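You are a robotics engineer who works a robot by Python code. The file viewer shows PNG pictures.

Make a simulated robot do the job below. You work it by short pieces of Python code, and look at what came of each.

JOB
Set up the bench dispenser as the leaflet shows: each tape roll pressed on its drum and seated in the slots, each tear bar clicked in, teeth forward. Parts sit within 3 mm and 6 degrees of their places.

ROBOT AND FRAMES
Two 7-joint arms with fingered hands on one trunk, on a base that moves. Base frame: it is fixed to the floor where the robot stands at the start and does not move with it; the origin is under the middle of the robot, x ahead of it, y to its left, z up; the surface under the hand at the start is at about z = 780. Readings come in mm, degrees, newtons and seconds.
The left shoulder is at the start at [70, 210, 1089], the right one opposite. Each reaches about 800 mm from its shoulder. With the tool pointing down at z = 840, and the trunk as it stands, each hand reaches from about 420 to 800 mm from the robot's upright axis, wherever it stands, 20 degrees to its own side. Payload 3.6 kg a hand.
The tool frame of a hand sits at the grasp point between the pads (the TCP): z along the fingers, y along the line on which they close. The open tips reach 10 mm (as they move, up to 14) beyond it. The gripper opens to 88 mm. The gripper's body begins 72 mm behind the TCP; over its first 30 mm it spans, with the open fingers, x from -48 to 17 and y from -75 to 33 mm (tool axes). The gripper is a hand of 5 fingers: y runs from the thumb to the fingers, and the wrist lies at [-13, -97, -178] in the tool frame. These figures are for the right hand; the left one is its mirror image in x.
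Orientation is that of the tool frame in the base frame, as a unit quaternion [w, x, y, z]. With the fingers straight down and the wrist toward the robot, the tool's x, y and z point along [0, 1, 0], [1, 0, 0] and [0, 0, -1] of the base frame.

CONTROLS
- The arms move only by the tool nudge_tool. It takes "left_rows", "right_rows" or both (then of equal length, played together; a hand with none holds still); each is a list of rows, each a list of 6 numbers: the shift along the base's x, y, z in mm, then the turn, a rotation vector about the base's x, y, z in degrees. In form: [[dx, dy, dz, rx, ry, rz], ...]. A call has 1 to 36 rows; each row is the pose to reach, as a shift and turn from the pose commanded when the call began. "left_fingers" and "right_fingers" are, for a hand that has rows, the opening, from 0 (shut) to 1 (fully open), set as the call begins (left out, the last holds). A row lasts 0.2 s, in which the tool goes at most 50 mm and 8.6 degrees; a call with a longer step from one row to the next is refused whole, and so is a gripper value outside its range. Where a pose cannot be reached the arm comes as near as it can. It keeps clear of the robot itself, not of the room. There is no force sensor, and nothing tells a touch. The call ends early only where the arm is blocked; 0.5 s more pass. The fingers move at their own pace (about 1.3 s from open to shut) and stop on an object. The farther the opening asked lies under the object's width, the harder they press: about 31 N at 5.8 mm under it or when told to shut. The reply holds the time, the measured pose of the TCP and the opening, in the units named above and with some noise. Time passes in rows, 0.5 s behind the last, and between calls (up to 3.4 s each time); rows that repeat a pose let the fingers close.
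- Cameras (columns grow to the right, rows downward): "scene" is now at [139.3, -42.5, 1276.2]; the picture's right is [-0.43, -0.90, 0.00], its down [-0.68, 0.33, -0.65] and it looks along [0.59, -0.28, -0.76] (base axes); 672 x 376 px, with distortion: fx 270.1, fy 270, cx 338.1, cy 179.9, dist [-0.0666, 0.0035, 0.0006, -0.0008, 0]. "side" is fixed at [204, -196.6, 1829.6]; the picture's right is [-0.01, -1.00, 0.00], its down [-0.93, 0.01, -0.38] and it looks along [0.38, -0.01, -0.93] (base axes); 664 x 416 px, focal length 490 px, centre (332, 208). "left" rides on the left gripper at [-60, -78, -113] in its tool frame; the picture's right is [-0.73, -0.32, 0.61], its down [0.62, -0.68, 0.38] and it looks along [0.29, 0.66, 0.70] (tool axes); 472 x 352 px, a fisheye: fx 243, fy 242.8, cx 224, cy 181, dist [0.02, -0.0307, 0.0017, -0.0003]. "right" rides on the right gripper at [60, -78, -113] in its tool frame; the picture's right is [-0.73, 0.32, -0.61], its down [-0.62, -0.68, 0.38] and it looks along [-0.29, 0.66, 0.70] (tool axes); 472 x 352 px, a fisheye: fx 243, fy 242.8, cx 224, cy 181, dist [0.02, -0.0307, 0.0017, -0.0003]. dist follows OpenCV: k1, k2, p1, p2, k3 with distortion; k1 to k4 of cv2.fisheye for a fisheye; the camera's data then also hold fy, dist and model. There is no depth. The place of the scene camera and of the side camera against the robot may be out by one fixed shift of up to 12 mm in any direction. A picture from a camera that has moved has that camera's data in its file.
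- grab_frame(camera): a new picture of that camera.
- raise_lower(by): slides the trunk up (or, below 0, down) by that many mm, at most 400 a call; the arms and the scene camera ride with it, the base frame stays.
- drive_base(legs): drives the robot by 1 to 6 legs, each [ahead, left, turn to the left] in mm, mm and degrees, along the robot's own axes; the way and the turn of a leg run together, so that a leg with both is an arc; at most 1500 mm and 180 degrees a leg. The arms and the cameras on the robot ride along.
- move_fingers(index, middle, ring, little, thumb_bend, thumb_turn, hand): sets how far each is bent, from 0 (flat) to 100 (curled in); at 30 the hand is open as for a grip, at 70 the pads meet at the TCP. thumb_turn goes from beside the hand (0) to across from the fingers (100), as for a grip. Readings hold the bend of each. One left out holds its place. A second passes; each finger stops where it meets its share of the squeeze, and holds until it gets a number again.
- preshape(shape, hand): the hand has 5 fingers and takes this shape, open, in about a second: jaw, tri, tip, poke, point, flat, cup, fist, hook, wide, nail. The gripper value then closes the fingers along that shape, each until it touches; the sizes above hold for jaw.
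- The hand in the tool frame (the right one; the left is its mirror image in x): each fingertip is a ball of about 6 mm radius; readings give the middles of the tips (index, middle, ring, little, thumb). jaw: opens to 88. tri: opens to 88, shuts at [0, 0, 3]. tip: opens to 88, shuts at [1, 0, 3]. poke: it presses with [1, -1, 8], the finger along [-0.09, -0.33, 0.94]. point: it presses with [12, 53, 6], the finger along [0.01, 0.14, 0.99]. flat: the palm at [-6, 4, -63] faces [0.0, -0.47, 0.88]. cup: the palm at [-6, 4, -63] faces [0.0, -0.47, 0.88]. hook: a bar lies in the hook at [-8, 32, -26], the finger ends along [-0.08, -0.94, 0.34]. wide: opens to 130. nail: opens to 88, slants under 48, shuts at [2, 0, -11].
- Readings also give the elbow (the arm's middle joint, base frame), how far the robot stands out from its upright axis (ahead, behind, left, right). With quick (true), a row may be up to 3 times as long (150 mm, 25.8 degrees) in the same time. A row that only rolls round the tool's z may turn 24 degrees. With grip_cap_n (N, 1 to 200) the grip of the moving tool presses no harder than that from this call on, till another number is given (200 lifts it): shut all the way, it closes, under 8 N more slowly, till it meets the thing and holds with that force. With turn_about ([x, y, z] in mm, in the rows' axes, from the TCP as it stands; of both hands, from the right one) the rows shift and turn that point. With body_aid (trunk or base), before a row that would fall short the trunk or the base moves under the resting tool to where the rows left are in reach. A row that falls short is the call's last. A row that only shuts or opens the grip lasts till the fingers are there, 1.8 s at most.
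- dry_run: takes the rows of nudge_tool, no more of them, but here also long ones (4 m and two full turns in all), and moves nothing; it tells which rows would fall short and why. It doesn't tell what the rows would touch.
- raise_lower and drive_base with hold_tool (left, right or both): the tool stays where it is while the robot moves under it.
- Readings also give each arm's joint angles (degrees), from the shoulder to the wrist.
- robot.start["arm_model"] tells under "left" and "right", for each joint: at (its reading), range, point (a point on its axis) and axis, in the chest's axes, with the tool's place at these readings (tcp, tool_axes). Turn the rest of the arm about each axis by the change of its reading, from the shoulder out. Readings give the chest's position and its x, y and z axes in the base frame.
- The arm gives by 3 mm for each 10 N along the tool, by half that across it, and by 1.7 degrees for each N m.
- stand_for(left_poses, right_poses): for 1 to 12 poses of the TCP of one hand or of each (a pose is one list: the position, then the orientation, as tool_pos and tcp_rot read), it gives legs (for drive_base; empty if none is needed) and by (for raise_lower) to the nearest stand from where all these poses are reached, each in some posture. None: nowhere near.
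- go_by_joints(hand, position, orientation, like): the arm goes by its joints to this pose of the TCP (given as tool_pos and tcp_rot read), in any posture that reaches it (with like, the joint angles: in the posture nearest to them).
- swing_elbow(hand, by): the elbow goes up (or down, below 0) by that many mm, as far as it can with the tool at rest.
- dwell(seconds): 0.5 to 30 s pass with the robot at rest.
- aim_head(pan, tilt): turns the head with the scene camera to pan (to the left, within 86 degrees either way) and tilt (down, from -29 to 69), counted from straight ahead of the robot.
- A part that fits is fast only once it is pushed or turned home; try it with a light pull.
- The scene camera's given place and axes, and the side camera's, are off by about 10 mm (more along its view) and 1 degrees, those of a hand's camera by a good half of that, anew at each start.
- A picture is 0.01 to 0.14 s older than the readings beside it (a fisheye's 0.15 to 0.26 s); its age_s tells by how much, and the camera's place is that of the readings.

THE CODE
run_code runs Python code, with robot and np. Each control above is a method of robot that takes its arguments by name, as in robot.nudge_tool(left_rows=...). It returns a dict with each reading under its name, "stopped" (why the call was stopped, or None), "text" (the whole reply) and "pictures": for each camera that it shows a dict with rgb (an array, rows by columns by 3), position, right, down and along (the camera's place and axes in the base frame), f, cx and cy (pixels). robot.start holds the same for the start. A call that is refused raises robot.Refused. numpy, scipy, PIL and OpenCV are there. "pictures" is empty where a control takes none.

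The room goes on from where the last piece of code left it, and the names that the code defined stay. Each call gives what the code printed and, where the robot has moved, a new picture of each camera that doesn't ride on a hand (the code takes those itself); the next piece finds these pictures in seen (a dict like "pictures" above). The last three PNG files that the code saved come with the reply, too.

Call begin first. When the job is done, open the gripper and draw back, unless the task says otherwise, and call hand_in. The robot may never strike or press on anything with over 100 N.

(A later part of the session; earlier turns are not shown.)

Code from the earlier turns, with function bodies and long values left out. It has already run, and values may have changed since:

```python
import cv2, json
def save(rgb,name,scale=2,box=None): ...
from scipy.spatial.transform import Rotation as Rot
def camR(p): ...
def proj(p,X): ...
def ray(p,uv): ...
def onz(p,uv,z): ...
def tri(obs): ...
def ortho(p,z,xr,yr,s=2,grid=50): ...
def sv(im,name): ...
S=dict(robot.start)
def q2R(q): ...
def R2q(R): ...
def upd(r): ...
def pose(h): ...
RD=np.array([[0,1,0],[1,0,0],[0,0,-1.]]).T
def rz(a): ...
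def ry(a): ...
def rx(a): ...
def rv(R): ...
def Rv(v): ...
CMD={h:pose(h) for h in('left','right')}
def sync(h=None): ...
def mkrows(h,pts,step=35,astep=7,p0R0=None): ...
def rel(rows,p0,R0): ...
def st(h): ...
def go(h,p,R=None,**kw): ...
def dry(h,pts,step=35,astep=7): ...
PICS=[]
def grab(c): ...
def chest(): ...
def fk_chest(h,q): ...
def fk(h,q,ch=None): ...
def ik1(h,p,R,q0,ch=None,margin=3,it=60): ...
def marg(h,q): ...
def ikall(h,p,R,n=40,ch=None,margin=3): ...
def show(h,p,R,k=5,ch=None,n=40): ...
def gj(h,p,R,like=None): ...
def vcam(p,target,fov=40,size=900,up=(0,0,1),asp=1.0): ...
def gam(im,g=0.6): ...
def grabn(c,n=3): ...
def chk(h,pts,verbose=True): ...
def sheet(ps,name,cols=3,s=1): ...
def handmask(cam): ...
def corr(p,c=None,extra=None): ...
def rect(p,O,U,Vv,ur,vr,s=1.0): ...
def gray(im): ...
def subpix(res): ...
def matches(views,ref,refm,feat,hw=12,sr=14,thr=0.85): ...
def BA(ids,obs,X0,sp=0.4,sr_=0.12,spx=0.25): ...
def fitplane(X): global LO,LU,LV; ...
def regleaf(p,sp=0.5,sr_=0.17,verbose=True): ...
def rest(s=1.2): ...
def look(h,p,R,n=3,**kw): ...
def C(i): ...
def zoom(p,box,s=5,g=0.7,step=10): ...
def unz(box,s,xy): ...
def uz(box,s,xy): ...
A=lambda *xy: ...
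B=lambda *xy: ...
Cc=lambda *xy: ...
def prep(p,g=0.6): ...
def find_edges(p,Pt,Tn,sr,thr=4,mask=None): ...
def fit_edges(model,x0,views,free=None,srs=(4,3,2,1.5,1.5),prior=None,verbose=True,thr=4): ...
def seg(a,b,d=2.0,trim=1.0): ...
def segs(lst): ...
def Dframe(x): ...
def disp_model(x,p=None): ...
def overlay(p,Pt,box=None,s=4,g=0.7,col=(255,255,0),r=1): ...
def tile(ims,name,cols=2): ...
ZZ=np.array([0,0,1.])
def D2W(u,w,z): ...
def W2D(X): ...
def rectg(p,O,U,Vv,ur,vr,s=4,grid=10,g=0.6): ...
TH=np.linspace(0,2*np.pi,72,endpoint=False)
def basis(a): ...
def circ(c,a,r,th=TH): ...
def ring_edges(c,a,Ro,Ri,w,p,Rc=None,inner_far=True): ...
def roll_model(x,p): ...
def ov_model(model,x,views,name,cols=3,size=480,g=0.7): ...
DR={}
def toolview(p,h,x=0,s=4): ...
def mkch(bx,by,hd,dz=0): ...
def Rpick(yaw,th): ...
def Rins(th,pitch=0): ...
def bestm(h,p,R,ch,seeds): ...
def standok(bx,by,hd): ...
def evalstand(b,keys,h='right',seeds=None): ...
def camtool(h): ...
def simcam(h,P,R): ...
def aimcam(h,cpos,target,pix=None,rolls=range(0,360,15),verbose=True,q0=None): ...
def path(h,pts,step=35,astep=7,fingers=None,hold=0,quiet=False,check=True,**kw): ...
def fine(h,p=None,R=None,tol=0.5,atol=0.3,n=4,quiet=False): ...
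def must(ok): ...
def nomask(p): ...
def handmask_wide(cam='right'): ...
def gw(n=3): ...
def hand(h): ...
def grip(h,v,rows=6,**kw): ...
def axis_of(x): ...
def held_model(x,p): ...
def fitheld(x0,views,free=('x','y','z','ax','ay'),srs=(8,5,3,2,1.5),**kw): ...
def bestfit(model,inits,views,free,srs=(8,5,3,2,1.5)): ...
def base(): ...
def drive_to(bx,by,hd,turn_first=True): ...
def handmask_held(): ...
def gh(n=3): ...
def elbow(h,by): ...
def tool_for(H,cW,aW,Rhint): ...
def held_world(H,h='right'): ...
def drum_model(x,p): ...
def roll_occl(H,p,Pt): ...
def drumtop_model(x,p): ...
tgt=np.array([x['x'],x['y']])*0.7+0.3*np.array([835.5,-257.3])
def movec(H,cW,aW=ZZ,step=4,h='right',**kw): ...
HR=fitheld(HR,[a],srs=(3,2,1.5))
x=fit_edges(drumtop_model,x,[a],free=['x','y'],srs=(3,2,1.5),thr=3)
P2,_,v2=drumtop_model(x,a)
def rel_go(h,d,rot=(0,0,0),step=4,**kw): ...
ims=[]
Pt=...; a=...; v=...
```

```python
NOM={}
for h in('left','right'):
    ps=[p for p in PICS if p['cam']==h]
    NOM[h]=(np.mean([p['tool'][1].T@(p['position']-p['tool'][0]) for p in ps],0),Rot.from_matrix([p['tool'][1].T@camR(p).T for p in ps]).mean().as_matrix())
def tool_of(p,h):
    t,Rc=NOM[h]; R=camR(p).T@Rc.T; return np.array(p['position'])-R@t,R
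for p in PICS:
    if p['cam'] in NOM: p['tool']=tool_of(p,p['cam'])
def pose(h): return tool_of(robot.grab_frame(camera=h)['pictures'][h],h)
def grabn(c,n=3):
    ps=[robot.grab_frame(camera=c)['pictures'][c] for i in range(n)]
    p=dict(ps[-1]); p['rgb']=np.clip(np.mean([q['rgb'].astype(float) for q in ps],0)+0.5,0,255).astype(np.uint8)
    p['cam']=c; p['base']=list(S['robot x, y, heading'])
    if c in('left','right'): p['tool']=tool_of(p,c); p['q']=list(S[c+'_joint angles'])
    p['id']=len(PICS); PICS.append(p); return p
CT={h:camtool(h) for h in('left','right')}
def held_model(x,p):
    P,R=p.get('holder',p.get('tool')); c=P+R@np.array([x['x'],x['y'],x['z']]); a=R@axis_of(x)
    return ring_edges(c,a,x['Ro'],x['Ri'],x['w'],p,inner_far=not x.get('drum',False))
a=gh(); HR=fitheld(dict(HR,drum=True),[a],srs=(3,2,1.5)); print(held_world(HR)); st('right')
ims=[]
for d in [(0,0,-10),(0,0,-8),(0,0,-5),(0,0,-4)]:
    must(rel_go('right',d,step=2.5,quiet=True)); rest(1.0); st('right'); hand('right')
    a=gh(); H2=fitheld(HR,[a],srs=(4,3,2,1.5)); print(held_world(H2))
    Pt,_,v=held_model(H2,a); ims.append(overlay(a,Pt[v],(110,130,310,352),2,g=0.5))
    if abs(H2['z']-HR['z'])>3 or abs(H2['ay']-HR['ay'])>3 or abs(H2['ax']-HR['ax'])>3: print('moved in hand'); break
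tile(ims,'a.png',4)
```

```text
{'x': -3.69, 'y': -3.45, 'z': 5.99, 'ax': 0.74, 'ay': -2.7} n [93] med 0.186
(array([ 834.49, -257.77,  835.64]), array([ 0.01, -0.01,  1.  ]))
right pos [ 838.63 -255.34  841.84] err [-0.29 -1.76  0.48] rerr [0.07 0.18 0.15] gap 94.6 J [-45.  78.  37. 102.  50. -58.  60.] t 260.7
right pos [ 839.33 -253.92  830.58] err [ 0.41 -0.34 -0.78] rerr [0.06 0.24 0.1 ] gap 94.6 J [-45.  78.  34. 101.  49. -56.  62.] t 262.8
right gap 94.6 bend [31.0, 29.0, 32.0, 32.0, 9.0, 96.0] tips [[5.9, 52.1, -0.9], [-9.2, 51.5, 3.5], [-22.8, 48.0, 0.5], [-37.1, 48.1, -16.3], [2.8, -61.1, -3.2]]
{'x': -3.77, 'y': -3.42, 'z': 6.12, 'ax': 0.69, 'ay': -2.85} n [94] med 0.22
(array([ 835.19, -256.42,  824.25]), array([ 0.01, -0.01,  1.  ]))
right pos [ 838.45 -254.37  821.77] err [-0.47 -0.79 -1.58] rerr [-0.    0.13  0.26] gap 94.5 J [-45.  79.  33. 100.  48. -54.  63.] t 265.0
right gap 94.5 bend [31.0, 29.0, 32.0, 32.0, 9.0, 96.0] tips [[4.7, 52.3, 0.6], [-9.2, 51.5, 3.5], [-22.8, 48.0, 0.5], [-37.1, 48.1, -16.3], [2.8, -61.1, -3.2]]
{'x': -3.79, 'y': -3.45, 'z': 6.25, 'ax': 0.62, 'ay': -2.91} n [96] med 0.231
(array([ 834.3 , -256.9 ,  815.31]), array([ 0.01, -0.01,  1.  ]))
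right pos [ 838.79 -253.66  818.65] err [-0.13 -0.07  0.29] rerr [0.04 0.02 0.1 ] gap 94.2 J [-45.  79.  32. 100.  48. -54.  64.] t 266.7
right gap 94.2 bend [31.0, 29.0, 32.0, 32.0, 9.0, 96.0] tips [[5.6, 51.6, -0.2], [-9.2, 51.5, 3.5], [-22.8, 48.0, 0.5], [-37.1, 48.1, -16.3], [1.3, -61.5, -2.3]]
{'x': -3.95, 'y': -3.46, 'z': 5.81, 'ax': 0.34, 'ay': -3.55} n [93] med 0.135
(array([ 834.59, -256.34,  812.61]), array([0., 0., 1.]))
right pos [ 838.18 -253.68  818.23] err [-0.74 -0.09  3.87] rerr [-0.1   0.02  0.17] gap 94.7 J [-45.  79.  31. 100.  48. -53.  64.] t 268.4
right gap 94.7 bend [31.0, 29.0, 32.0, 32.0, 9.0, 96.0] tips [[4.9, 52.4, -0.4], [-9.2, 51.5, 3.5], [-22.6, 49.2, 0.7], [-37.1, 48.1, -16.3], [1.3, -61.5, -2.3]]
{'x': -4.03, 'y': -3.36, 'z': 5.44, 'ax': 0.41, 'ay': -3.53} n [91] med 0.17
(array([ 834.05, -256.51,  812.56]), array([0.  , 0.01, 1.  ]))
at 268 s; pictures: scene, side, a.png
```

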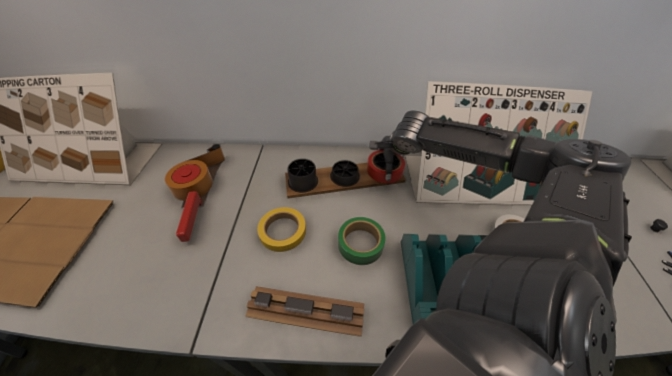

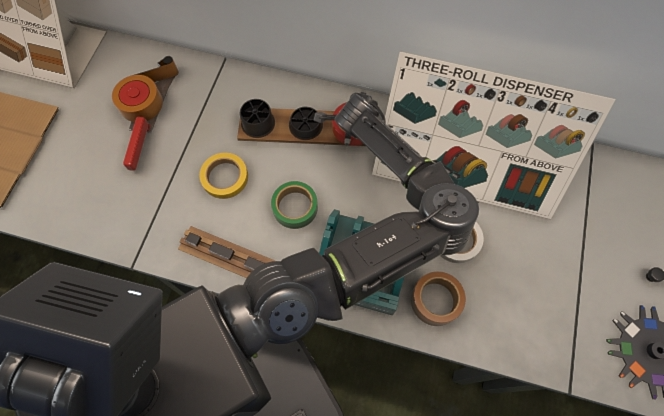

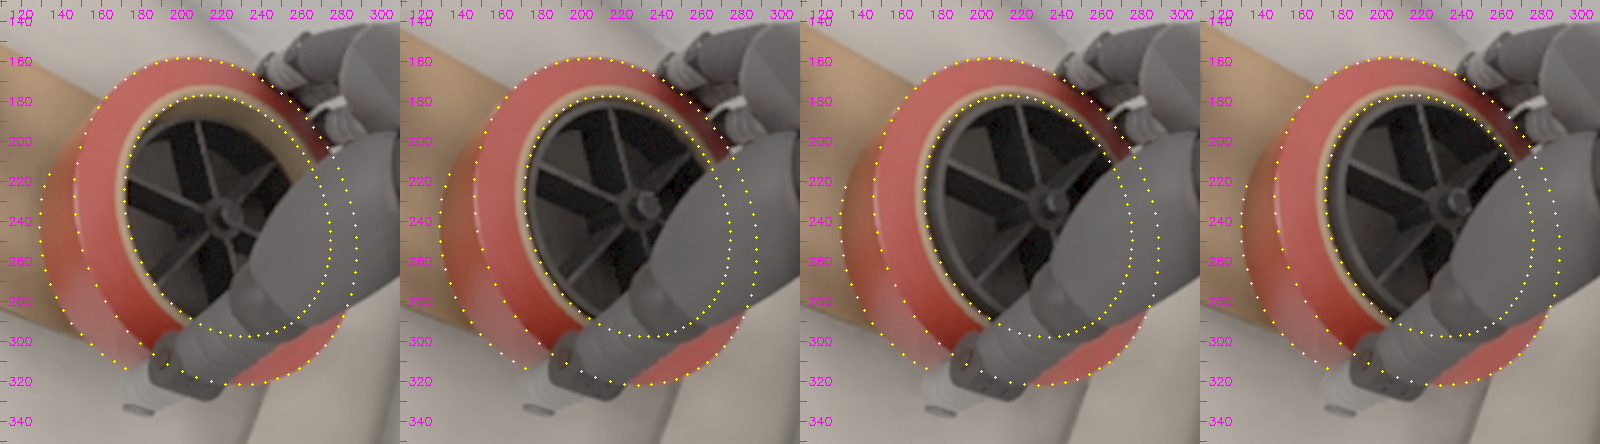

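```python
ims=[]
def step_look(d,H,h='right',step=2.5,box=(110,130,310,352),s=2):
    must(rel_go(h,d,step=step,quiet=True)); rest(1.0); st(h)
    a=gh(); H2=fitheld(H,[a],srs=(4,3,2,1.5)); print('  world',*held_world(H2),'gap',S[h+'_finger_gap'])
    Pt,_,v=held_model(H2,a); ims.append(overlay(a,Pt[v],box,s,g=0.5)); return H2,a
H2,a=step_look((0,0,-3),H2)
H2,a=step_look((0,0,7),H2)
H2,a=step_look((0,0,4.5),H2)
tile(ims,'a.png',4)
```

```text
right pos [ 838.12 -253.48  818.11] err [-0.8   0.11  6.75] rerr [-0.09 -0.06  0.15] gap 94.7 J [-45.  80.  31. 100.  48. -53.  64.] t 270.0
{'x': -4.19, 'y': -3.34, 'z': 5.24, 'ax': 0.52, 'ay': -3.6} n [93] med 0.117
  world [ 833.98 -256.47  812.62] [0.   0.01 1.  ] gap 94.7
right pos [ 837.77 -254.85  818.2 ] err [-1.15 -1.26 -0.16] rerr [-0.05  0.08  0.1 ] gap 94.6 J [-45.  79.  31. 100.  48. -54.  64.] t 272.0
{'x': -4.03, 'y': -3.4, 'z': 5.89, 'ax': 0.23, 'ay': -3.53} n [92] med 0.127
  world [ 833.6  -257.63  812.08] [0.   0.01 1.  ] gap 94.6
right pos [ 836.97 -254.76  821.14] err [-1.95 -1.18 -1.71] rerr [-0.05  0.22  0.08] gap 94.6 J [-45.  78.  32. 101.  48. -55.  63.] t 274.0
{'x': -3.89, 'y': -3.4, 'z': 6.14, 'ax': 0.22, 'ay': -3.16} n [93] med 0.094
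  world [ 832.83 -257.39  814.8 ] [0. 0. 1.] gap 94.6
at 274 s; pictures: scene, side, a.png
```

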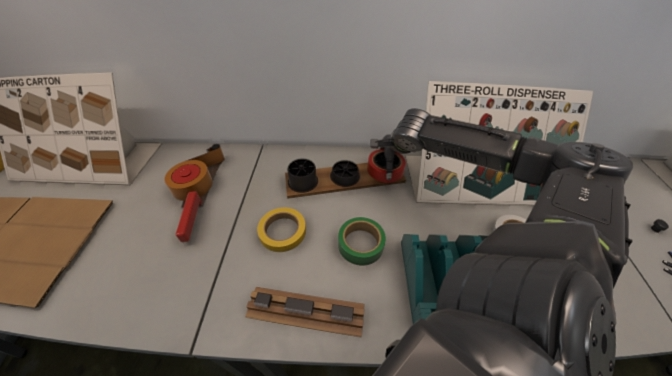

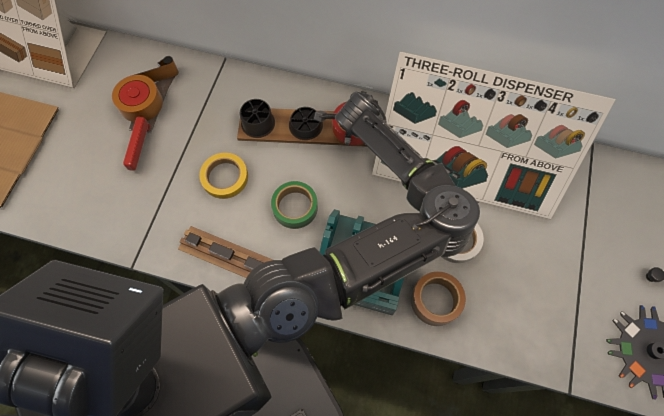

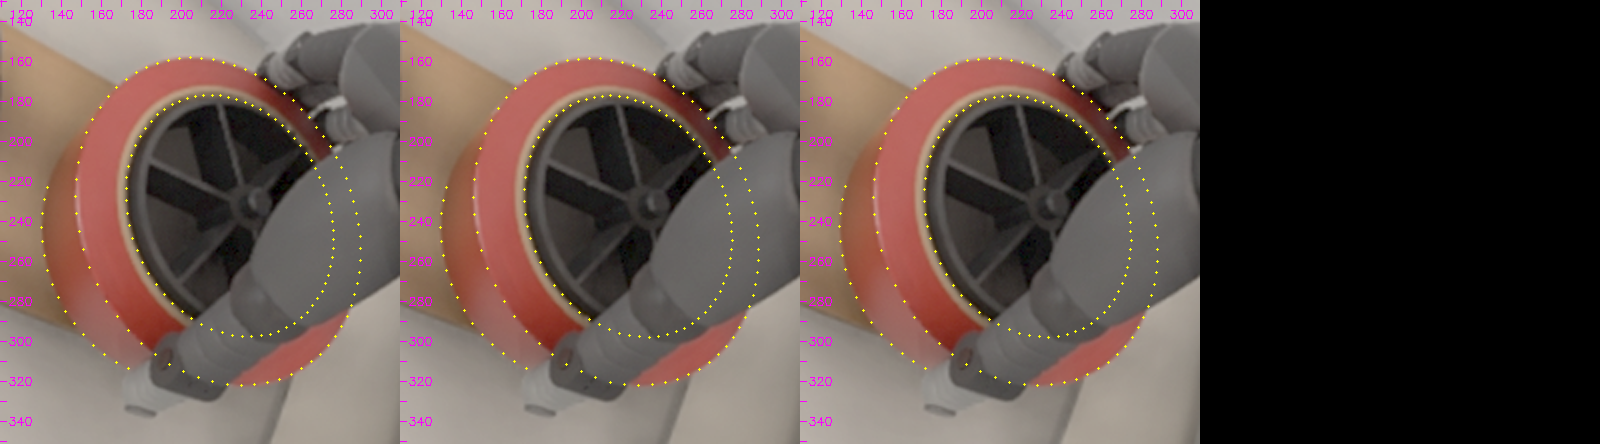

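```python
def track(p1,p2,uv,hw=12,sr=8):
    g1,g2=gray(gam(p1['rgb'],0.5)),gray(gam(p2['rgb'],0.5)); x,y=int(uv[0]),int(uv[1])
    s=subpix(cv2.matchTemplate(g2[y-hw-sr:y+hw+sr+1,x-hw-sr:x+hw+sr+1],g1[y-hw:y+hw+1,x-hw:x+hw+1],cv2.TM_CCOEFF_NORMED))
    return None if s is None else np.array([s[0]-sr,s[1]-sr,s[2]])
n=len(PICS); seated=PICS[n-2]
H2,a=step_look((1,0,2),H2)
print('hub shift',track(seated,a,(222,222)),'if left behind',proj(a,np.array([834,-257.5,832.]))-proj(corr(seated),np.array([834,-257.5,832.])))
H2,a=step_look((0.5,0,-8.5),H2)
```

```text
right pos [ 837.97 -253.35  822.78] err [-1.94  0.24 -2.08] rerr [-0.01  0.23  0.12] gap 94.6 J [-45.  79.  32. 100.  48. -55.  63.] t 275.6
{'x': -4.01, 'y': -3.48, 'z': 6.06, 'ax': 0.21, 'ay': -3.55} n [92] med 0.14
  world [ 833.73 -256.08  816.49] [0.   0.01 1.  ] gap 94.6
hub shift [-0.21  0.24  0.97] if left behind [-2.55  3.12]
right pos [ 839.7  -253.59  819.28] err [-0.72 -0.    2.92] rerr [0.03 0.01 0.01] gap 94.6 J [-45.  80.  31. 100.  48. -53.  64.] t 277.7
{'x': -4.2, 'y': -3.44, 'z': 5.88, 'ax': 0.31, 'ay': -3.67} n [91] med 0.178
  world [ 835.46 -256.51  813.15] [0.   0.01 1.  ] gap 94.6
at 278 s; pictures: scene, side
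```

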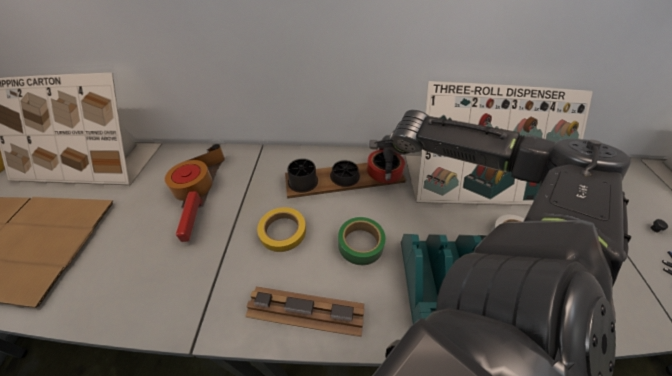

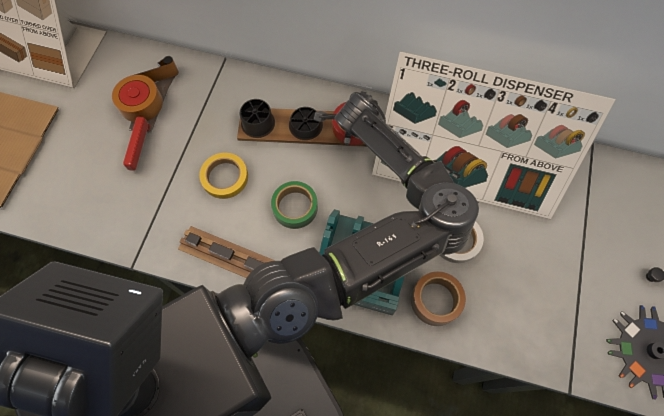

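```python
must(rel_go('right',(0,0,2.5),quiet=True))
r=grip('right',1.0,6)
must(rel_go('right',(0,3,45),step=10)); rest(); a0=gw()
must(rel_go('right',(-15,20,35),step=20))
Rt=Rpick(20,47); Pt0=np.array([835,-257,820.])
print(chk('right',[(Pt0+np.array([-10,25,70]),rz(10)@rx(-20)@RD),(Pt0+np.array([0,0,70]),Rt),(Pt0,Rt)]))
def rolld_model(x,p): return ring_edges(np.array([x['x'],x['y'],x['z1']-x['w']/2]),ZZ,x['Ro'],x['Ri'],x['w'],p,inner_far=False)
x=fit_edges(rolld_model,dict(x=834.5,y=-257,z1=830,w=35.5,Ro=52.05,Ri=38.2),[a0],free=['x','y','z1'],srs=(4,3,2,1.5))
Pt,_,v=rolld_model(x,a0); sv(overlay(a0,Pt[v],(90,130,320,352),4,g=0.5),'a.png')
```

```text
right gap 129.7 bend [14.0, 15.0, 12.0, 0.0, 0.0, 100.0] tips [[5.8, 70.3, -12.1], [-10.5, 70.7, -11.0], [-22.7, 71.1, -13.5], [-38.7, 64.0, -30.0], [0.1, -71.8, -12.2]]
right pos [ 837.31 -250.18  861.66] err [-3.1   0.41 -2.19] rerr [0.01 0.22 0.05] gap 129.7 J [-42.  77.  38. 103.  51. -62.  58.] t 282.1
right pos [ 824.58 -230.    898.57] err [-0.84  0.59 -0.29] rerr [-0.    0.14  0.05] gap 129.7 J [-41.  76.  43. 109.  51. -71.  58.] t 284.5
every row is in reach
True
{'x': 834.75, 'y': -256.44, 'z1': 828.5} n [102] med 0.154
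at 284 s; pictures: scene, side, a.png
```

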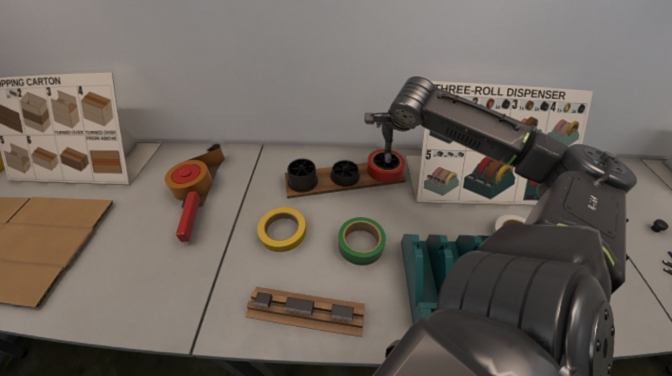

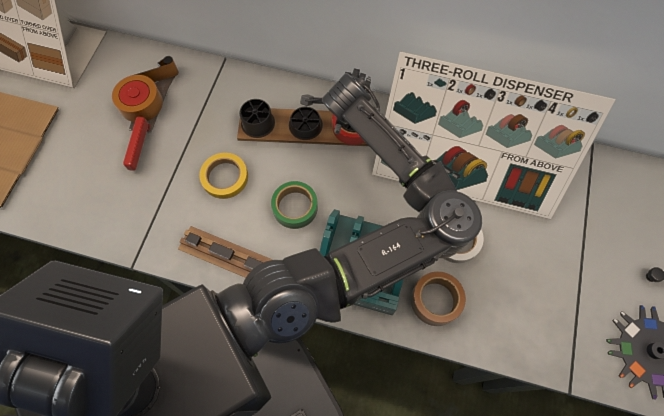

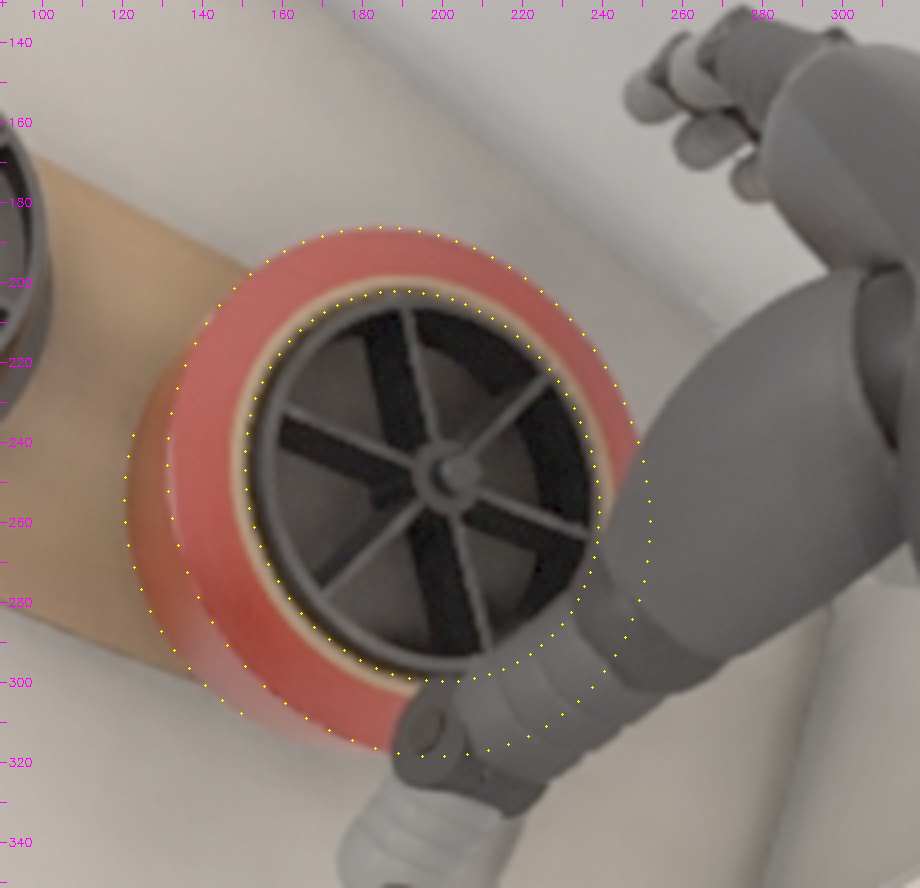

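```python
cR=np.array([834.7,-256.6,811.3]); TH_=52; Rt=Rpick(20,TH_); Pt0=cR-Rt@np.array([-3,-3,-1.])
print(Pt0)
must(path('right',[(Pt0+np.array([-10,25,90]),rz(10)@rx(-20)@RD),(Pt0+np.array([-5,10,80]),Rt)],astep=6))
def mf(h='right',**k):
    r=upd(robot.move_fingers(hand=h,**k)); 
    if r['stopped']: print('STOPPED',r['stopped'])
    hand(h); return r
mf(index=24,middle=24,thumb_bend=0,ring=10,little=0)
mf(index=30,middle=30,thumb_bend=15)
r=grip('right',1.0,4); print(S['right_shape'])
rest(); a=gw(); Pt,_,v=rolld_model(x,a); sv(overlay(a,Pt[v],(0,0,472,352),2,g=0.6),'a.png')
```

```text
[ 837.16 -254.58  808.32]
right pos [ 831.13 -243.69  885.27] err [-1.03  0.89 -3.05] rerr [0.15 0.2  0.01] gap 129.7 J [-51.  90.  31. 116.  18. -76.  38.] t 287.4
right gap 106.4 bend [23.0, 24.0, 10.0, 0.0, 3.0, 100.0] tips [[6.7, 57.3, -0.7], [-8.7, 59.1, 2.1], [-26.5, 73.0, -11.0], [-45.1, 64.9, -30.4], [-13.3, -63.2, -6.9]]
right gap 93.6 bend [31.0, 30.0, 9.0, 0.0, 8.0, 100.0] tips [[4.8, 47.9, 3.1], [-9.7, 50.0, 2.7], [-26.5, 73.0, -11.0], [-45.1, 64.9, -30.4], [-12.7, -58.4, -3.7]]
right gap 130.1 bend [13.0, 15.0, 12.0, 0.0, 0.0, 100.0] tips [[4.5, 70.0, -12.5], [-10.3, 71.1, -10.8], [-23.5, 70.9, -13.8], [-38.2, 64.1, -30.9], [0.4, -71.1, -13.3]]
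wide
at 292 s; pictures: scene, side, a.png
```

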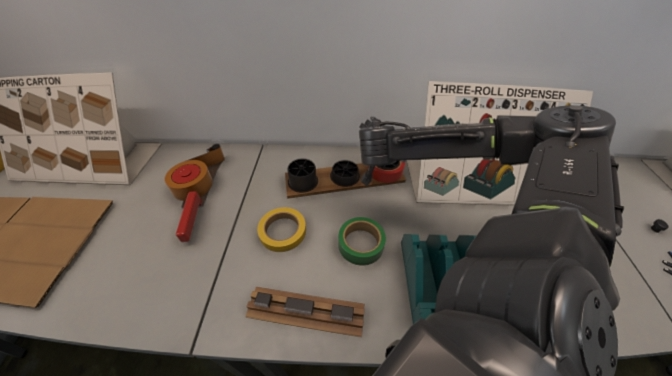

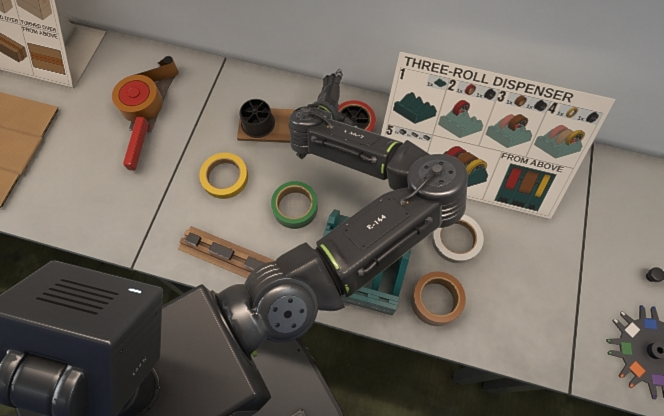

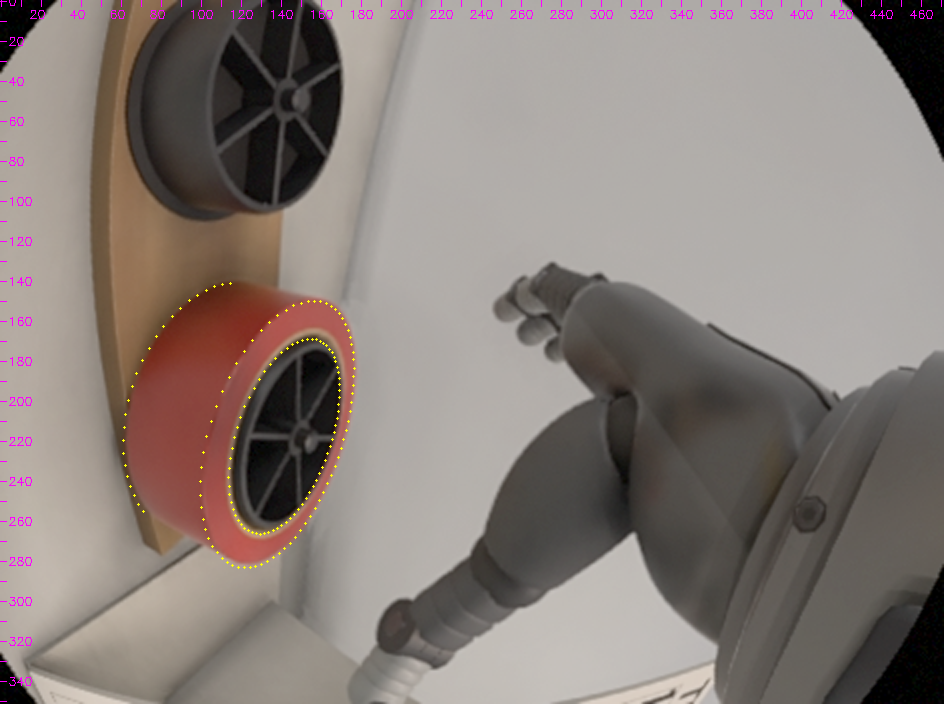

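```python
print(S['right_elbow'],S['chest position'])
r=grip('right',0.83,4)
mf(ring=10,little=0)
mf(index=24,middle=24,thumb_bend=0,thumb_turn=90)
mf(thumb_bend=10,thumb_turn=86)
r=grip('right',1.0,4)
for dz in(0,60,120):
    c_,C_=chest(); ch=(c_+ZZ*dz,C_)
    for y in (20,35):
        m,q=bestm('right',Pt0,Rpick(y,52),ch,[S['right_joint angles']]); print(dz,y,round(m),np.round(q),fk('right',q,ch)[2][[3,5]])
```

```text
[519.9, -372.7, 1101.5] [180.4, 24.5, 1111.2]
right gap 107.8 bend [23.0, 23.0, 22.0, 15.0, 0.0, 100.0] tips [[5.3, 60.3, -3.9], [-9.2, 60.3, -2.8], [-22.8, 60.2, -5.9], [-37.7, 56.8, -22.9], [-0.2, -60.3, -4.2]]
right gap 105.1 bend [23.0, 23.0, 10.0, 0.0, 0.0, 100.0] tips [[5.1, 58.7, -3.4], [-9.2, 60.3, -2.8], [-26.4, 73.1, -10.5], [-44.3, 64.1, -30.2], [0.4, -61.5, -4.2]]
right gap 108.8 bend [24.0, 24.0, 10.0, 0.0, 0.0, 90.0] tips [[6.1, 55.3, -0.7], [-9.5, 58.1, 1.6], [-26.4, 73.1, -10.5], [-45.2, 63.9, -31.5], [15.2, -66.6, -6.8]]
right gap 107.4 bend [24.0, 24.0, 10.0, 0.0, 4.0, 85.0] tips [[6.1, 57.3, -1.3], [-9.5, 58.1, 1.6], [-26.4, 73.1, -10.5], [-45.2, 63.9, -31.5], [18.9, -64.9, -6.0]]
right gap 129.9 bend [13.0, 15.0, 12.0, 0.0, 0.0, 100.0] tips [[5.3, 70.2, -11.7], [-10.9, 70.5, -11.3], [-23.5, 72.9, -15.2], [-38.9, 66.4, -33.2], [0.2, -70.8, -12.7]]
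0 20 9 [-57. 109.  12. 107.  15. -67.  68.] [[ 578.91 -319.05 1143.57]
 [ 700.87 -163.31  927.84]]
0 35 22 [-44.  86.  11. 110.   1. -54.  43.] [[ 507.93 -381.09 1080.51]
 [ 681.85 -201.82  927.93]]
Traceback (most recent call last):
  File "code49", line 11, in <module>
    m,q=bestm('right',Pt0,Rpick(y,52),ch,[S['right_joint angles']]); print(dz,y,round(m),np.round(q),fk('right',q,ch)[2][[3,5]])
                                                                                         ~~~~~~~~^^^
TypeError: loop of ufunc does not support argument 0 of type NoneType which has no callable rint method
at 298 s; pictures: scene, side
```

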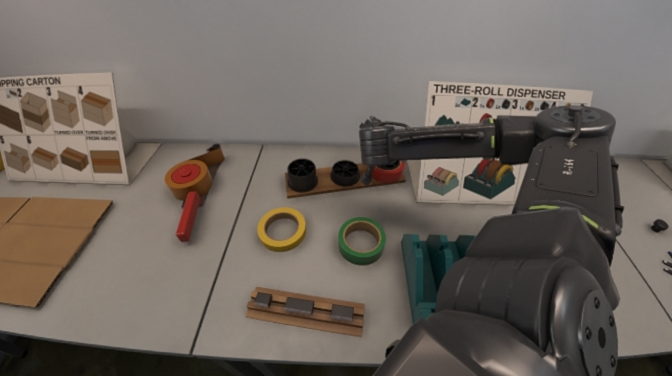

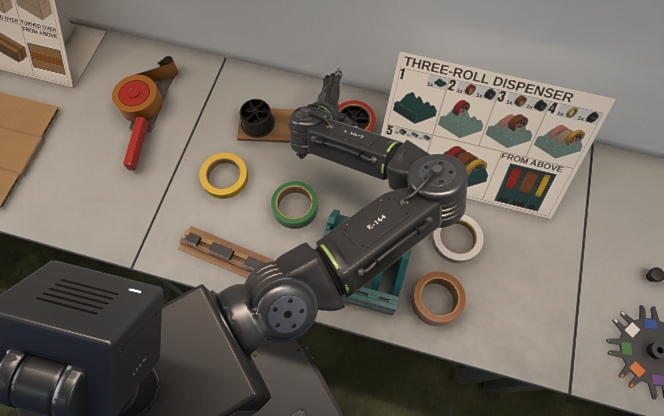

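```python
Rt=Rpick(30,52); Pt0=cR-Rt@np.array([-3,-3,-1.])
must(go('right',Pt0+ZZ*60,Rt,step=15,astep=5)); fine('right')
a=gw(); x1=fit_edges(rolld_model,x,[a],free=['x','y','z1'],srs=(4,3,2,1.5))
must(go('right',Pt0+ZZ*22,Rt,step=8)); fine('right')
a=gw(); x1=fit_edges(rolld_model,x,[a],free=['x','y','z1'],srs=(4,3,2,1.5))
Pt,_,v=rolld_model(x1,a); sv(overlay(a,Pt[v],(0,0,472,352),2,g=0.6),'a.png')
```

```text
right pos [ 834.88 -254.92  867.13] err [-1.89 -0.74 -1.19] rerr [-0.1   0.04 -0.04] gap 130.0 J [-46.  79.  27. 116.  11. -64.  27.] t 298.8
right pos [ 834.87 -254.37  868.33] err [-1.89 -0.19  0.01] rerr [0.   0.07 0.05] gap 130.0 J [-45.  79.  27. 116.  11. -64.  27.] t 304.9
{'x': 835.49, 'y': -257.12, 'z1': 830.63} n [165] med 0.305
right pos [ 835.5  -254.71  828.91] err [-1.27 -0.53 -1.41] rerr [ 0.04 -0.06  0.03] gap 130.0 J [-46.  86.  18. 112.   6. -61.  40.] t 306.4
right pos [ 836.32 -253.52  830.38] err [-0.45  0.67  0.06] rerr [-0.06  0.17 -0.04] gap 130.0 J [-46.  86.  18. 112.   7. -61.  40.] t 312.8
{'x': 836.21, 'y': -255.76, 'z1': 830.46} n [92] med 0.386
at 313 s; pictures: scene, side, a.png
```

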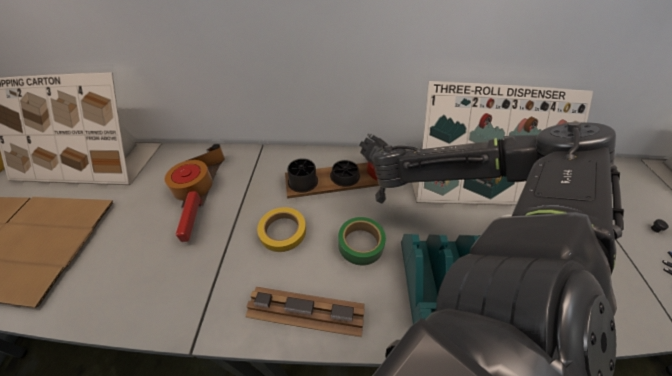

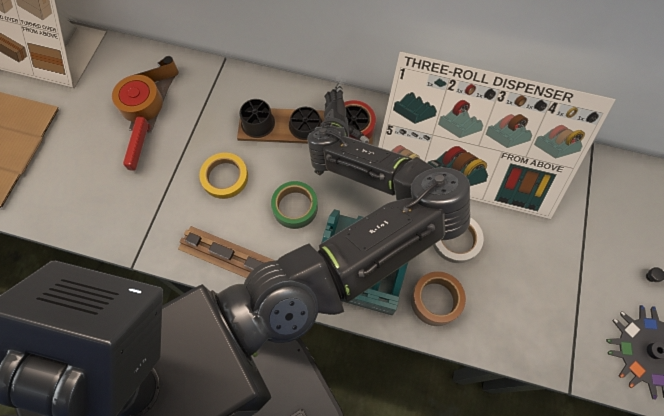

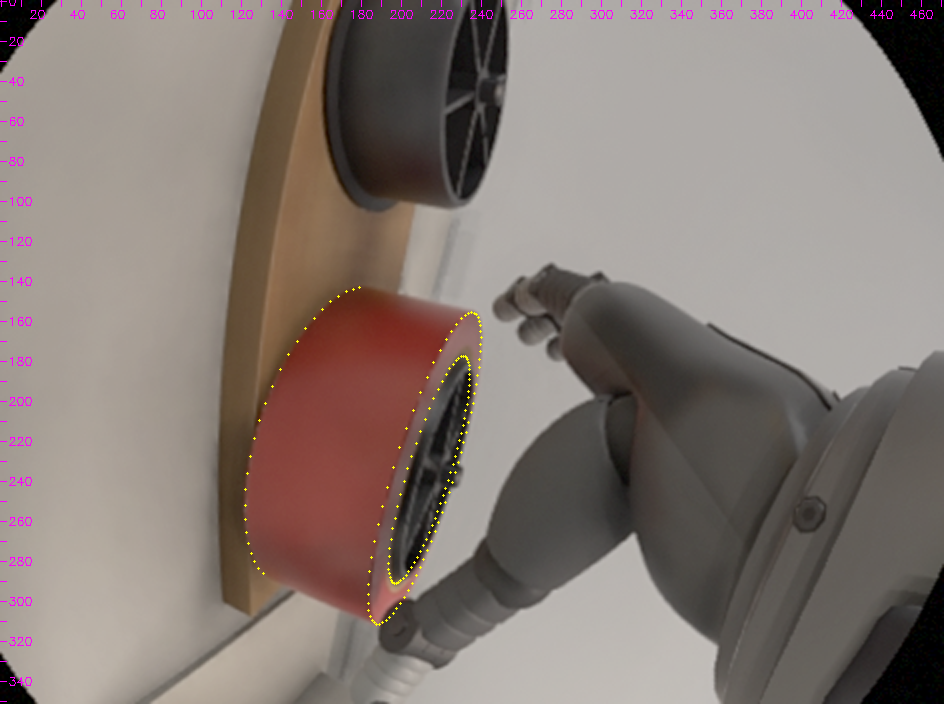

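```python
Pt0=np.array([835.3,-256.5,812])-Rt@np.array([-3,-3,-1.])
must(go('right',Pt0,Rt,step=5)); fine('right',tol=0.8)
a=gw(); x1=fit_edges(rolld_model,x1,[a],free=['x','y','z1'],srs=(4,3,2,1.5))
Pt,_,v=rolld_model(x1,a); i1=overlay(a,Pt[v],(100,100,350,352),3,g=0.6)
r=grip('right',0.9,3)
mf(index=70,middle=70,thumb_bend=70,ring=10,little=0); rest(1.5); hand('right'); st('right')
a=gh(); P,R=pose('right'); c=R.T@(np.array([x1['x'],x1['y'],x1['z1']-17.75])-P)
HT=dict(x=c[0],y=c[1],z=c[2],ax=0,ay=0,az=0,a0=tuple(R.T@ZZ),Ro=52.05,Ri=38.2,w=35.5,drum=True); print(HT)
Pt,_,v=held_model(HT,a); tile([i1,overlay(a,Pt[v],(100,100,350,352),3,g=0.6)],'a.png')
```

```text
right pos [ 835.95 -252.73  812.28] err [-1.42  1.36  3.26] rerr [-0.28  0.69 -0.01] gap 129.8 J [-51.  96.  13. 109.   6. -60.  53.] t 314.4
right pos [ 836.36 -253.97  808.12] err [-1.01  0.11 -0.9 ] rerr [-0.12  0.41 -0.5 ] gap 129.4 J [-52.  96.  13. 110.   5. -60.  54.] t 321.2
{'x': 839.79, 'y': -255.48, 'z1': 831.37} n [27] med 0.112
right gap 111.7 bend [23.0, 22.0, 21.0, 20.0, 0.0, 100.0] tips [[5.3, 61.0, -4.8], [-9.0, 62.4, -4.2], [-23.8, 61.8, -6.3], [-37.0, 55.2, -21.0], [0.1, -58.1, -3.6]]
right gap 102.2 bend [25.0, 25.0, 10.0, 0.0, 6.0, 100.0] tips [[3.8, 58.0, -2.3], [-10.6, 57.8, 0.8], [-26.2, 73.0, -10.6], [-44.6, 64.8, -29.9], [-3.5, -59.8, -4.5]]
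right gap 102.6 bend [25.0, 25.0, 10.0, 0.0, 4.0, 100.0] tips [[3.8, 58.0, -2.3], [-10.6, 57.8, 0.8], [-26.2, 73.0, -10.6], [-44.4, 63.7, -30.7], [-3.5, -59.8, -4.5]]
right pos [ 837.31 -253.64  808.82] err [-0.06  0.44 -0.2 ] rerr [ 0.03  0.16 -0.38] gap 102.6 J [-52.  96.  13. 110.   5. -60.  54.] t 325.9
{'x': np.float64(-5.5252026909288), 'y': np.float64(1.2385179812041343), 'z': np.float64(-0.7375944548545337), 'ax': 0, 'ay': 0, 'az': 0, 'a0': (np.float64(-0.7868973441480407), np.float64(-0.002087496398612784), np.float64(-0.6170803935724629)), 'Ro': 52.05, 'Ri': 38.2, 'w': 35.5, 'drum': True}
at 326 s; pictures: scene, side, a.png
```

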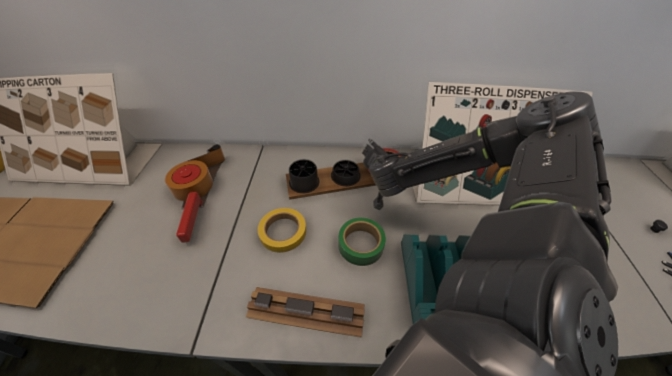

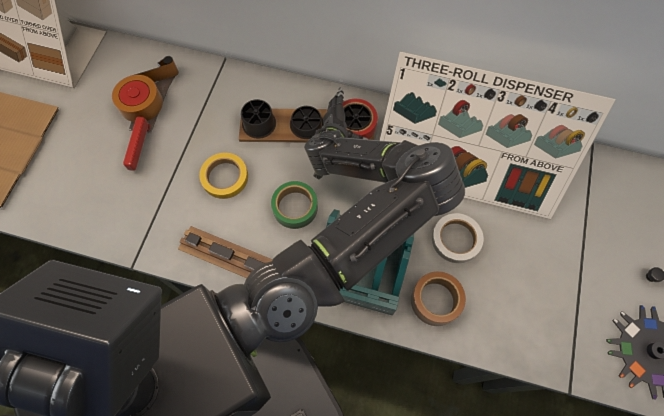

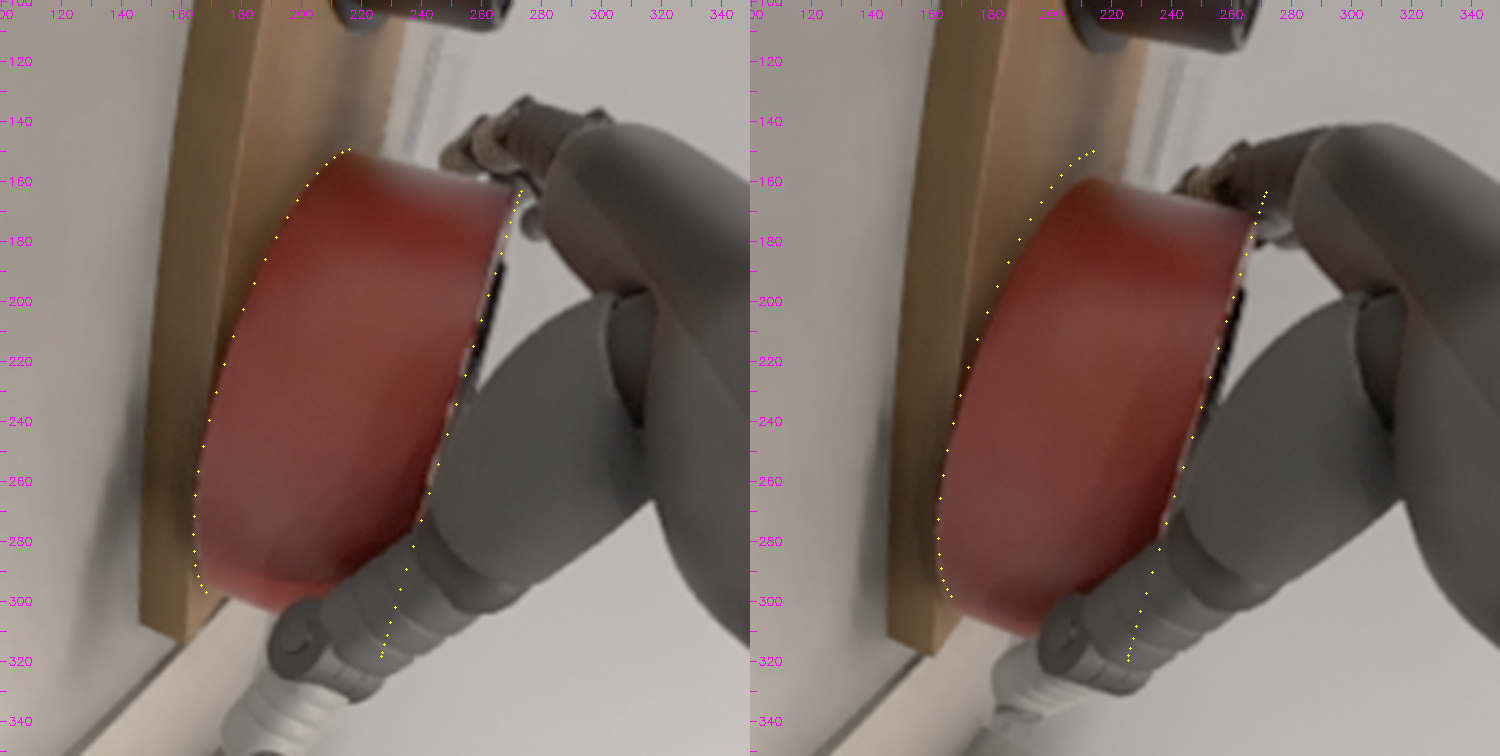

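```python
def ring_edges(c,a,Ro,Ri,w,p,Rc=None,inner_far=True):
    cp=p['position']; s=1 if (cp-c)@a>0 else -1; n=a*s
    P1,T1,N1=circ(c+n*w/2,a,Ro); P2,T2,N2=circ(c+n*w/2,a,Ri); P3,T3,N3=circ(c-n*w/2,a,Ro); P4,T4,N4=circ(c-n*w/2,a,Ri)
    face=np.full(72,(cp-c)@n>w/2+12)
    d3=cp-P3; v3=(d3*N3).sum(1)/np.linalg.norm(d3,axis=1)>0.1
    d1=cp-P1; v1=face|((d1*N1).sum(1)/np.linalg.norm(d1,axis=1)>0.1)
    d=cp-P4; hit=P4+d*(w/np.maximum(d@n,1e-6))[:,None]; v4=(np.linalg.norm(hit-(c+n*w/2),axis=1)<Ri-3)&inner_far
    h=cp-c; h=h-a*(h@a); L=np.linalg.norm(h); e1=h/L; e2=np.cross(a,e1); da=np.arccos(min(1,Ro/L))
    P5,T5=segs([(c+Ro*(np.cos(da)*e1+k*np.sin(da)*e2)-a*w/2,c+Ro*(np.cos(da)*e1+k*np.sin(da)*e2)+a*w/2,10) for k in(-1,1)])
    return np.vstack([P1,P2,P3,P4,P5]),np.vstack([T1,T2,T3,T4,T5]),np.r_[v1,face,v3,v4,np.full(20,L>Ro+15)]
def axis_of(x):
    a0=np.array(x.get('a0',(0,0,-1.)),float); e1=np.cross([0,1,0],-a0); e1/=np.linalg.norm(e1); e2=np.cross(-a0,e1)
    return Rv(e1*x['ax']+e2*x['ay'])@a0
def mask_tilt():
    m=np.ones((352,472),np.uint8); u,v=np.meshgrid(np.arange(472),np.arange(352)); m[np.hypot(u-224,v-181)>255]=0; m[:3]=0;m[-3:]=0;m[:,:3]=0;m[:,-3:]=0
    poly=np.array([(283,150),(310,136),(360,155),(420,188),(472,168),(472,352),(350,352),(335,325),(312,266),(275,292),(240,322),(222,336),(180,345),(176,322),(196,312),(200,298),(215,290),(236,274),(246,240),(266,210),(283,198)],np.int32)
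    cv2.fillPoly(m,[poly],0); return m
MT=mask_tilt()
def gt(n=3):
    p=grabn('right',n); p['mask']=MT; return corr(p)
a=gt(); HT=fitheld(dict(HT,y=-3),[a]); print(*held_world(HT))
ims=[]; Pt,_,v=held_model(HT,a); ims.append(overlay(a,Pt[v],(140,120,300,352),3,g=0.6))
for d in (8,15):
    must(rel_go('right',(0,0,d),step=3)); rest(); hand('right')
    a=gt(); HT=fitheld(HT,[a]); print(*held_world(HT)); Pt,_,v=held_model(HT,a); ims.append(overlay(a,Pt[v],(140,120,300,352),3,g=0.6))
tile(ims,'a.png',3)
```

```text
{'x': -8.86, 'y': -4.06, 'z': -0.28, 'ax': -0.1, 'ay': -2.22} n [43] med 0.24
[ 836.39 -260.2   815.97] [-0.02  0.03  1.  ]
right pos [ 838.31 -254.06  815.86] err [ 0.95  0.02 -1.16] rerr [ 0.07  0.42 -0.53] gap 102.0 J [-49.  93.  13. 110.   6. -60.  50.] t 327.0
right gap 102.0 bend [25.0, 26.0, 10.0, 0.0, 4.0, 100.0] tips [[5.5, 56.7, -1.1], [-10.2, 56.6, 0.0], [-26.2, 73.0, -10.6], [-44.4, 63.7, -30.7], [-3.5, -59.8, -4.5]]
{'x': -5.93, 'y': -0.19, 'z': 6.65, 'ax': -0.36, 'ay': 5.5} n [48] med 0.193
[ 842.67 -261.66  816.6 ] [ 0.05 -0.09  1.  ]
right pos [ 836.98 -254.05  832.68] err [-0.39  0.04  0.66] rerr [ 0.11  0.39 -0.49] gap 101.8 J [-44.  86.  16. 112.   8. -62.  38.] t 329.6
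right gap 102.1 bend [26.0, 26.0, 10.0, 0.0, 4.0, 100.0] tips [[3.7, 56.5, -1.5], [-11.3, 56.1, -0.2], [-26.2, 73.0, -10.6], [-44.4, 63.7, -30.7], [-3.2, -60.4, -3.6]]
{'x': -3.3, 'y': -0.49, 'z': 7.44, 'ax': -0.74, 'ay': 11.76} n [51] med 0.13
[ 840.56 -261.25  830.81] [ 0.09 -0.18  0.98]
at 331 s; pictures: scene, side, a.png
```

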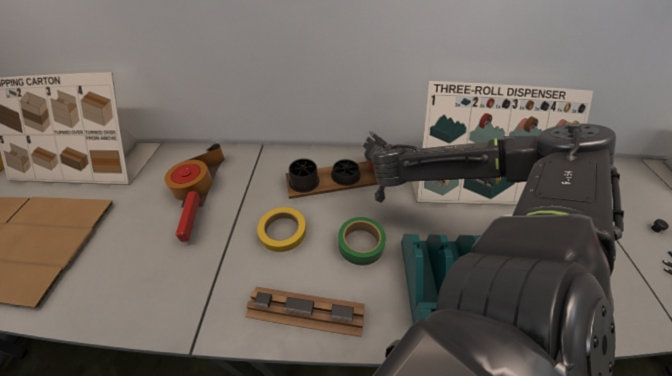

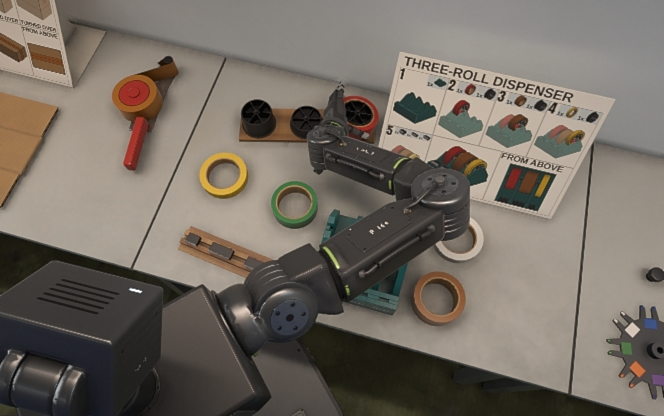

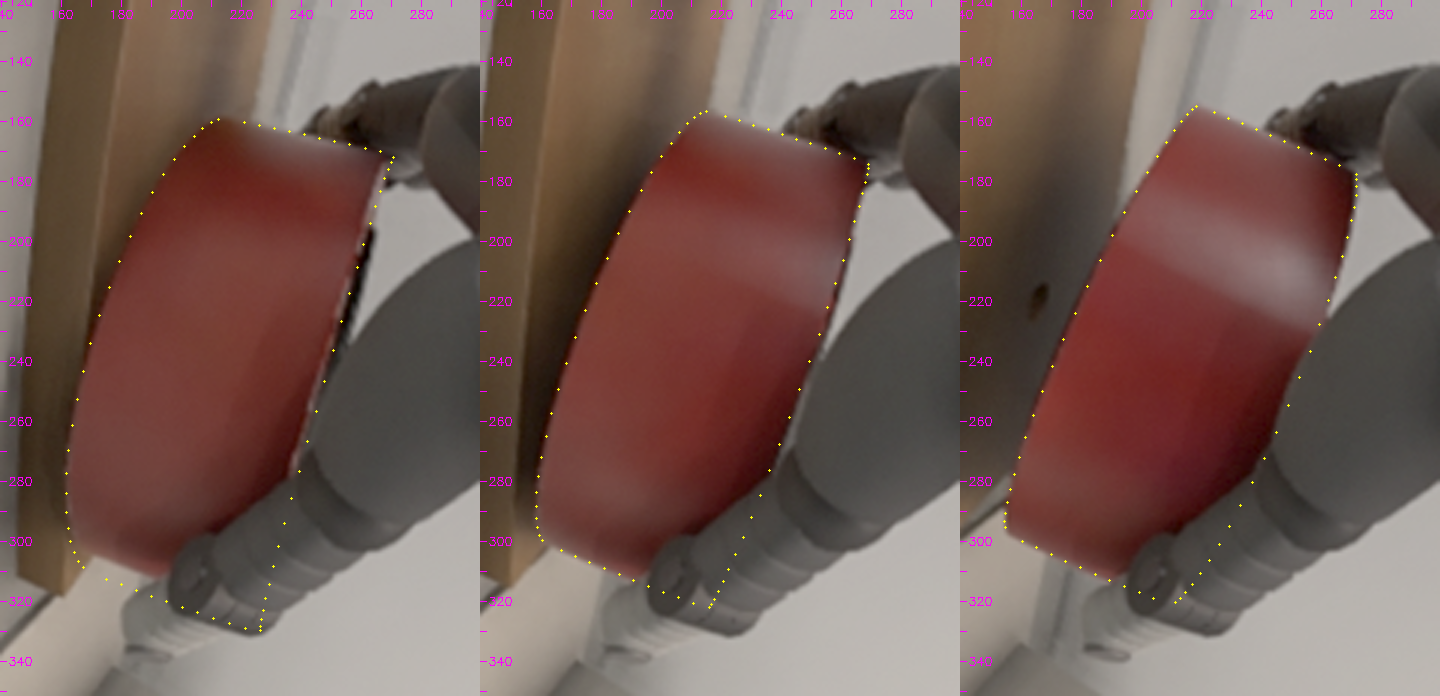

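```python
for i in range(3):
    rest(2.0); a=gt(); HT=fitheld(HT,[a],srs=(4,3,2,1.5)); hand('right')
Pt,_,v=held_model(HT,a); sv(overlay(a,Pt[v],(140,120,300,352),3,g=0.6),'a.png')
s2=grabn('side'); sv(zoom(s2,(225,70,400,190),6),'b.png')
```

```text
{'x': -3.34, 'y': -0.5, 'z': 7.38, 'ax': -0.74, 'ay': 11.82} n [28] med 0.574
right gap 100.8 bend [26.0, 26.0, 10.0, 0.0, 4.0, 100.0] tips [[3.7, 56.5, -1.5], [-11.3, 56.1, -0.2], [-26.2, 73.0, -10.6], [-44.4, 63.7, -30.7], [-3.2, -60.4, -3.6]]
{'x': -3.34, 'y': -0.5, 'z': 7.38, 'ax': -0.74, 'ay': 11.82} n [28] med 0.646
right gap 100.8 bend [26.0, 26.0, 10.0, 0.0, 4.0, 100.0] tips [[3.7, 56.5, -1.5], [-11.3, 56.1, -0.2], [-26.2, 73.0, -10.6], [-44.4, 63.7, -30.7], [-3.2, -60.4, -3.6]]
{'x': -3.34, 'y': -0.5, 'z': 7.38, 'ax': -0.74, 'ay': 11.82} n [29] med 0.637
right gap 100.8 bend [26.0, 26.0, 10.0, 0.0, 4.0, 100.0] tips [[3.7, 56.5, -1.5], [-11.3, 56.1, -0.2], [-26.2, 73.0, -10.6], [-44.4, 63.7, -30.7], [-3.2, -60.4, -3.6]]
at 337 s; pictures: scene, side, a.png, b.png
```

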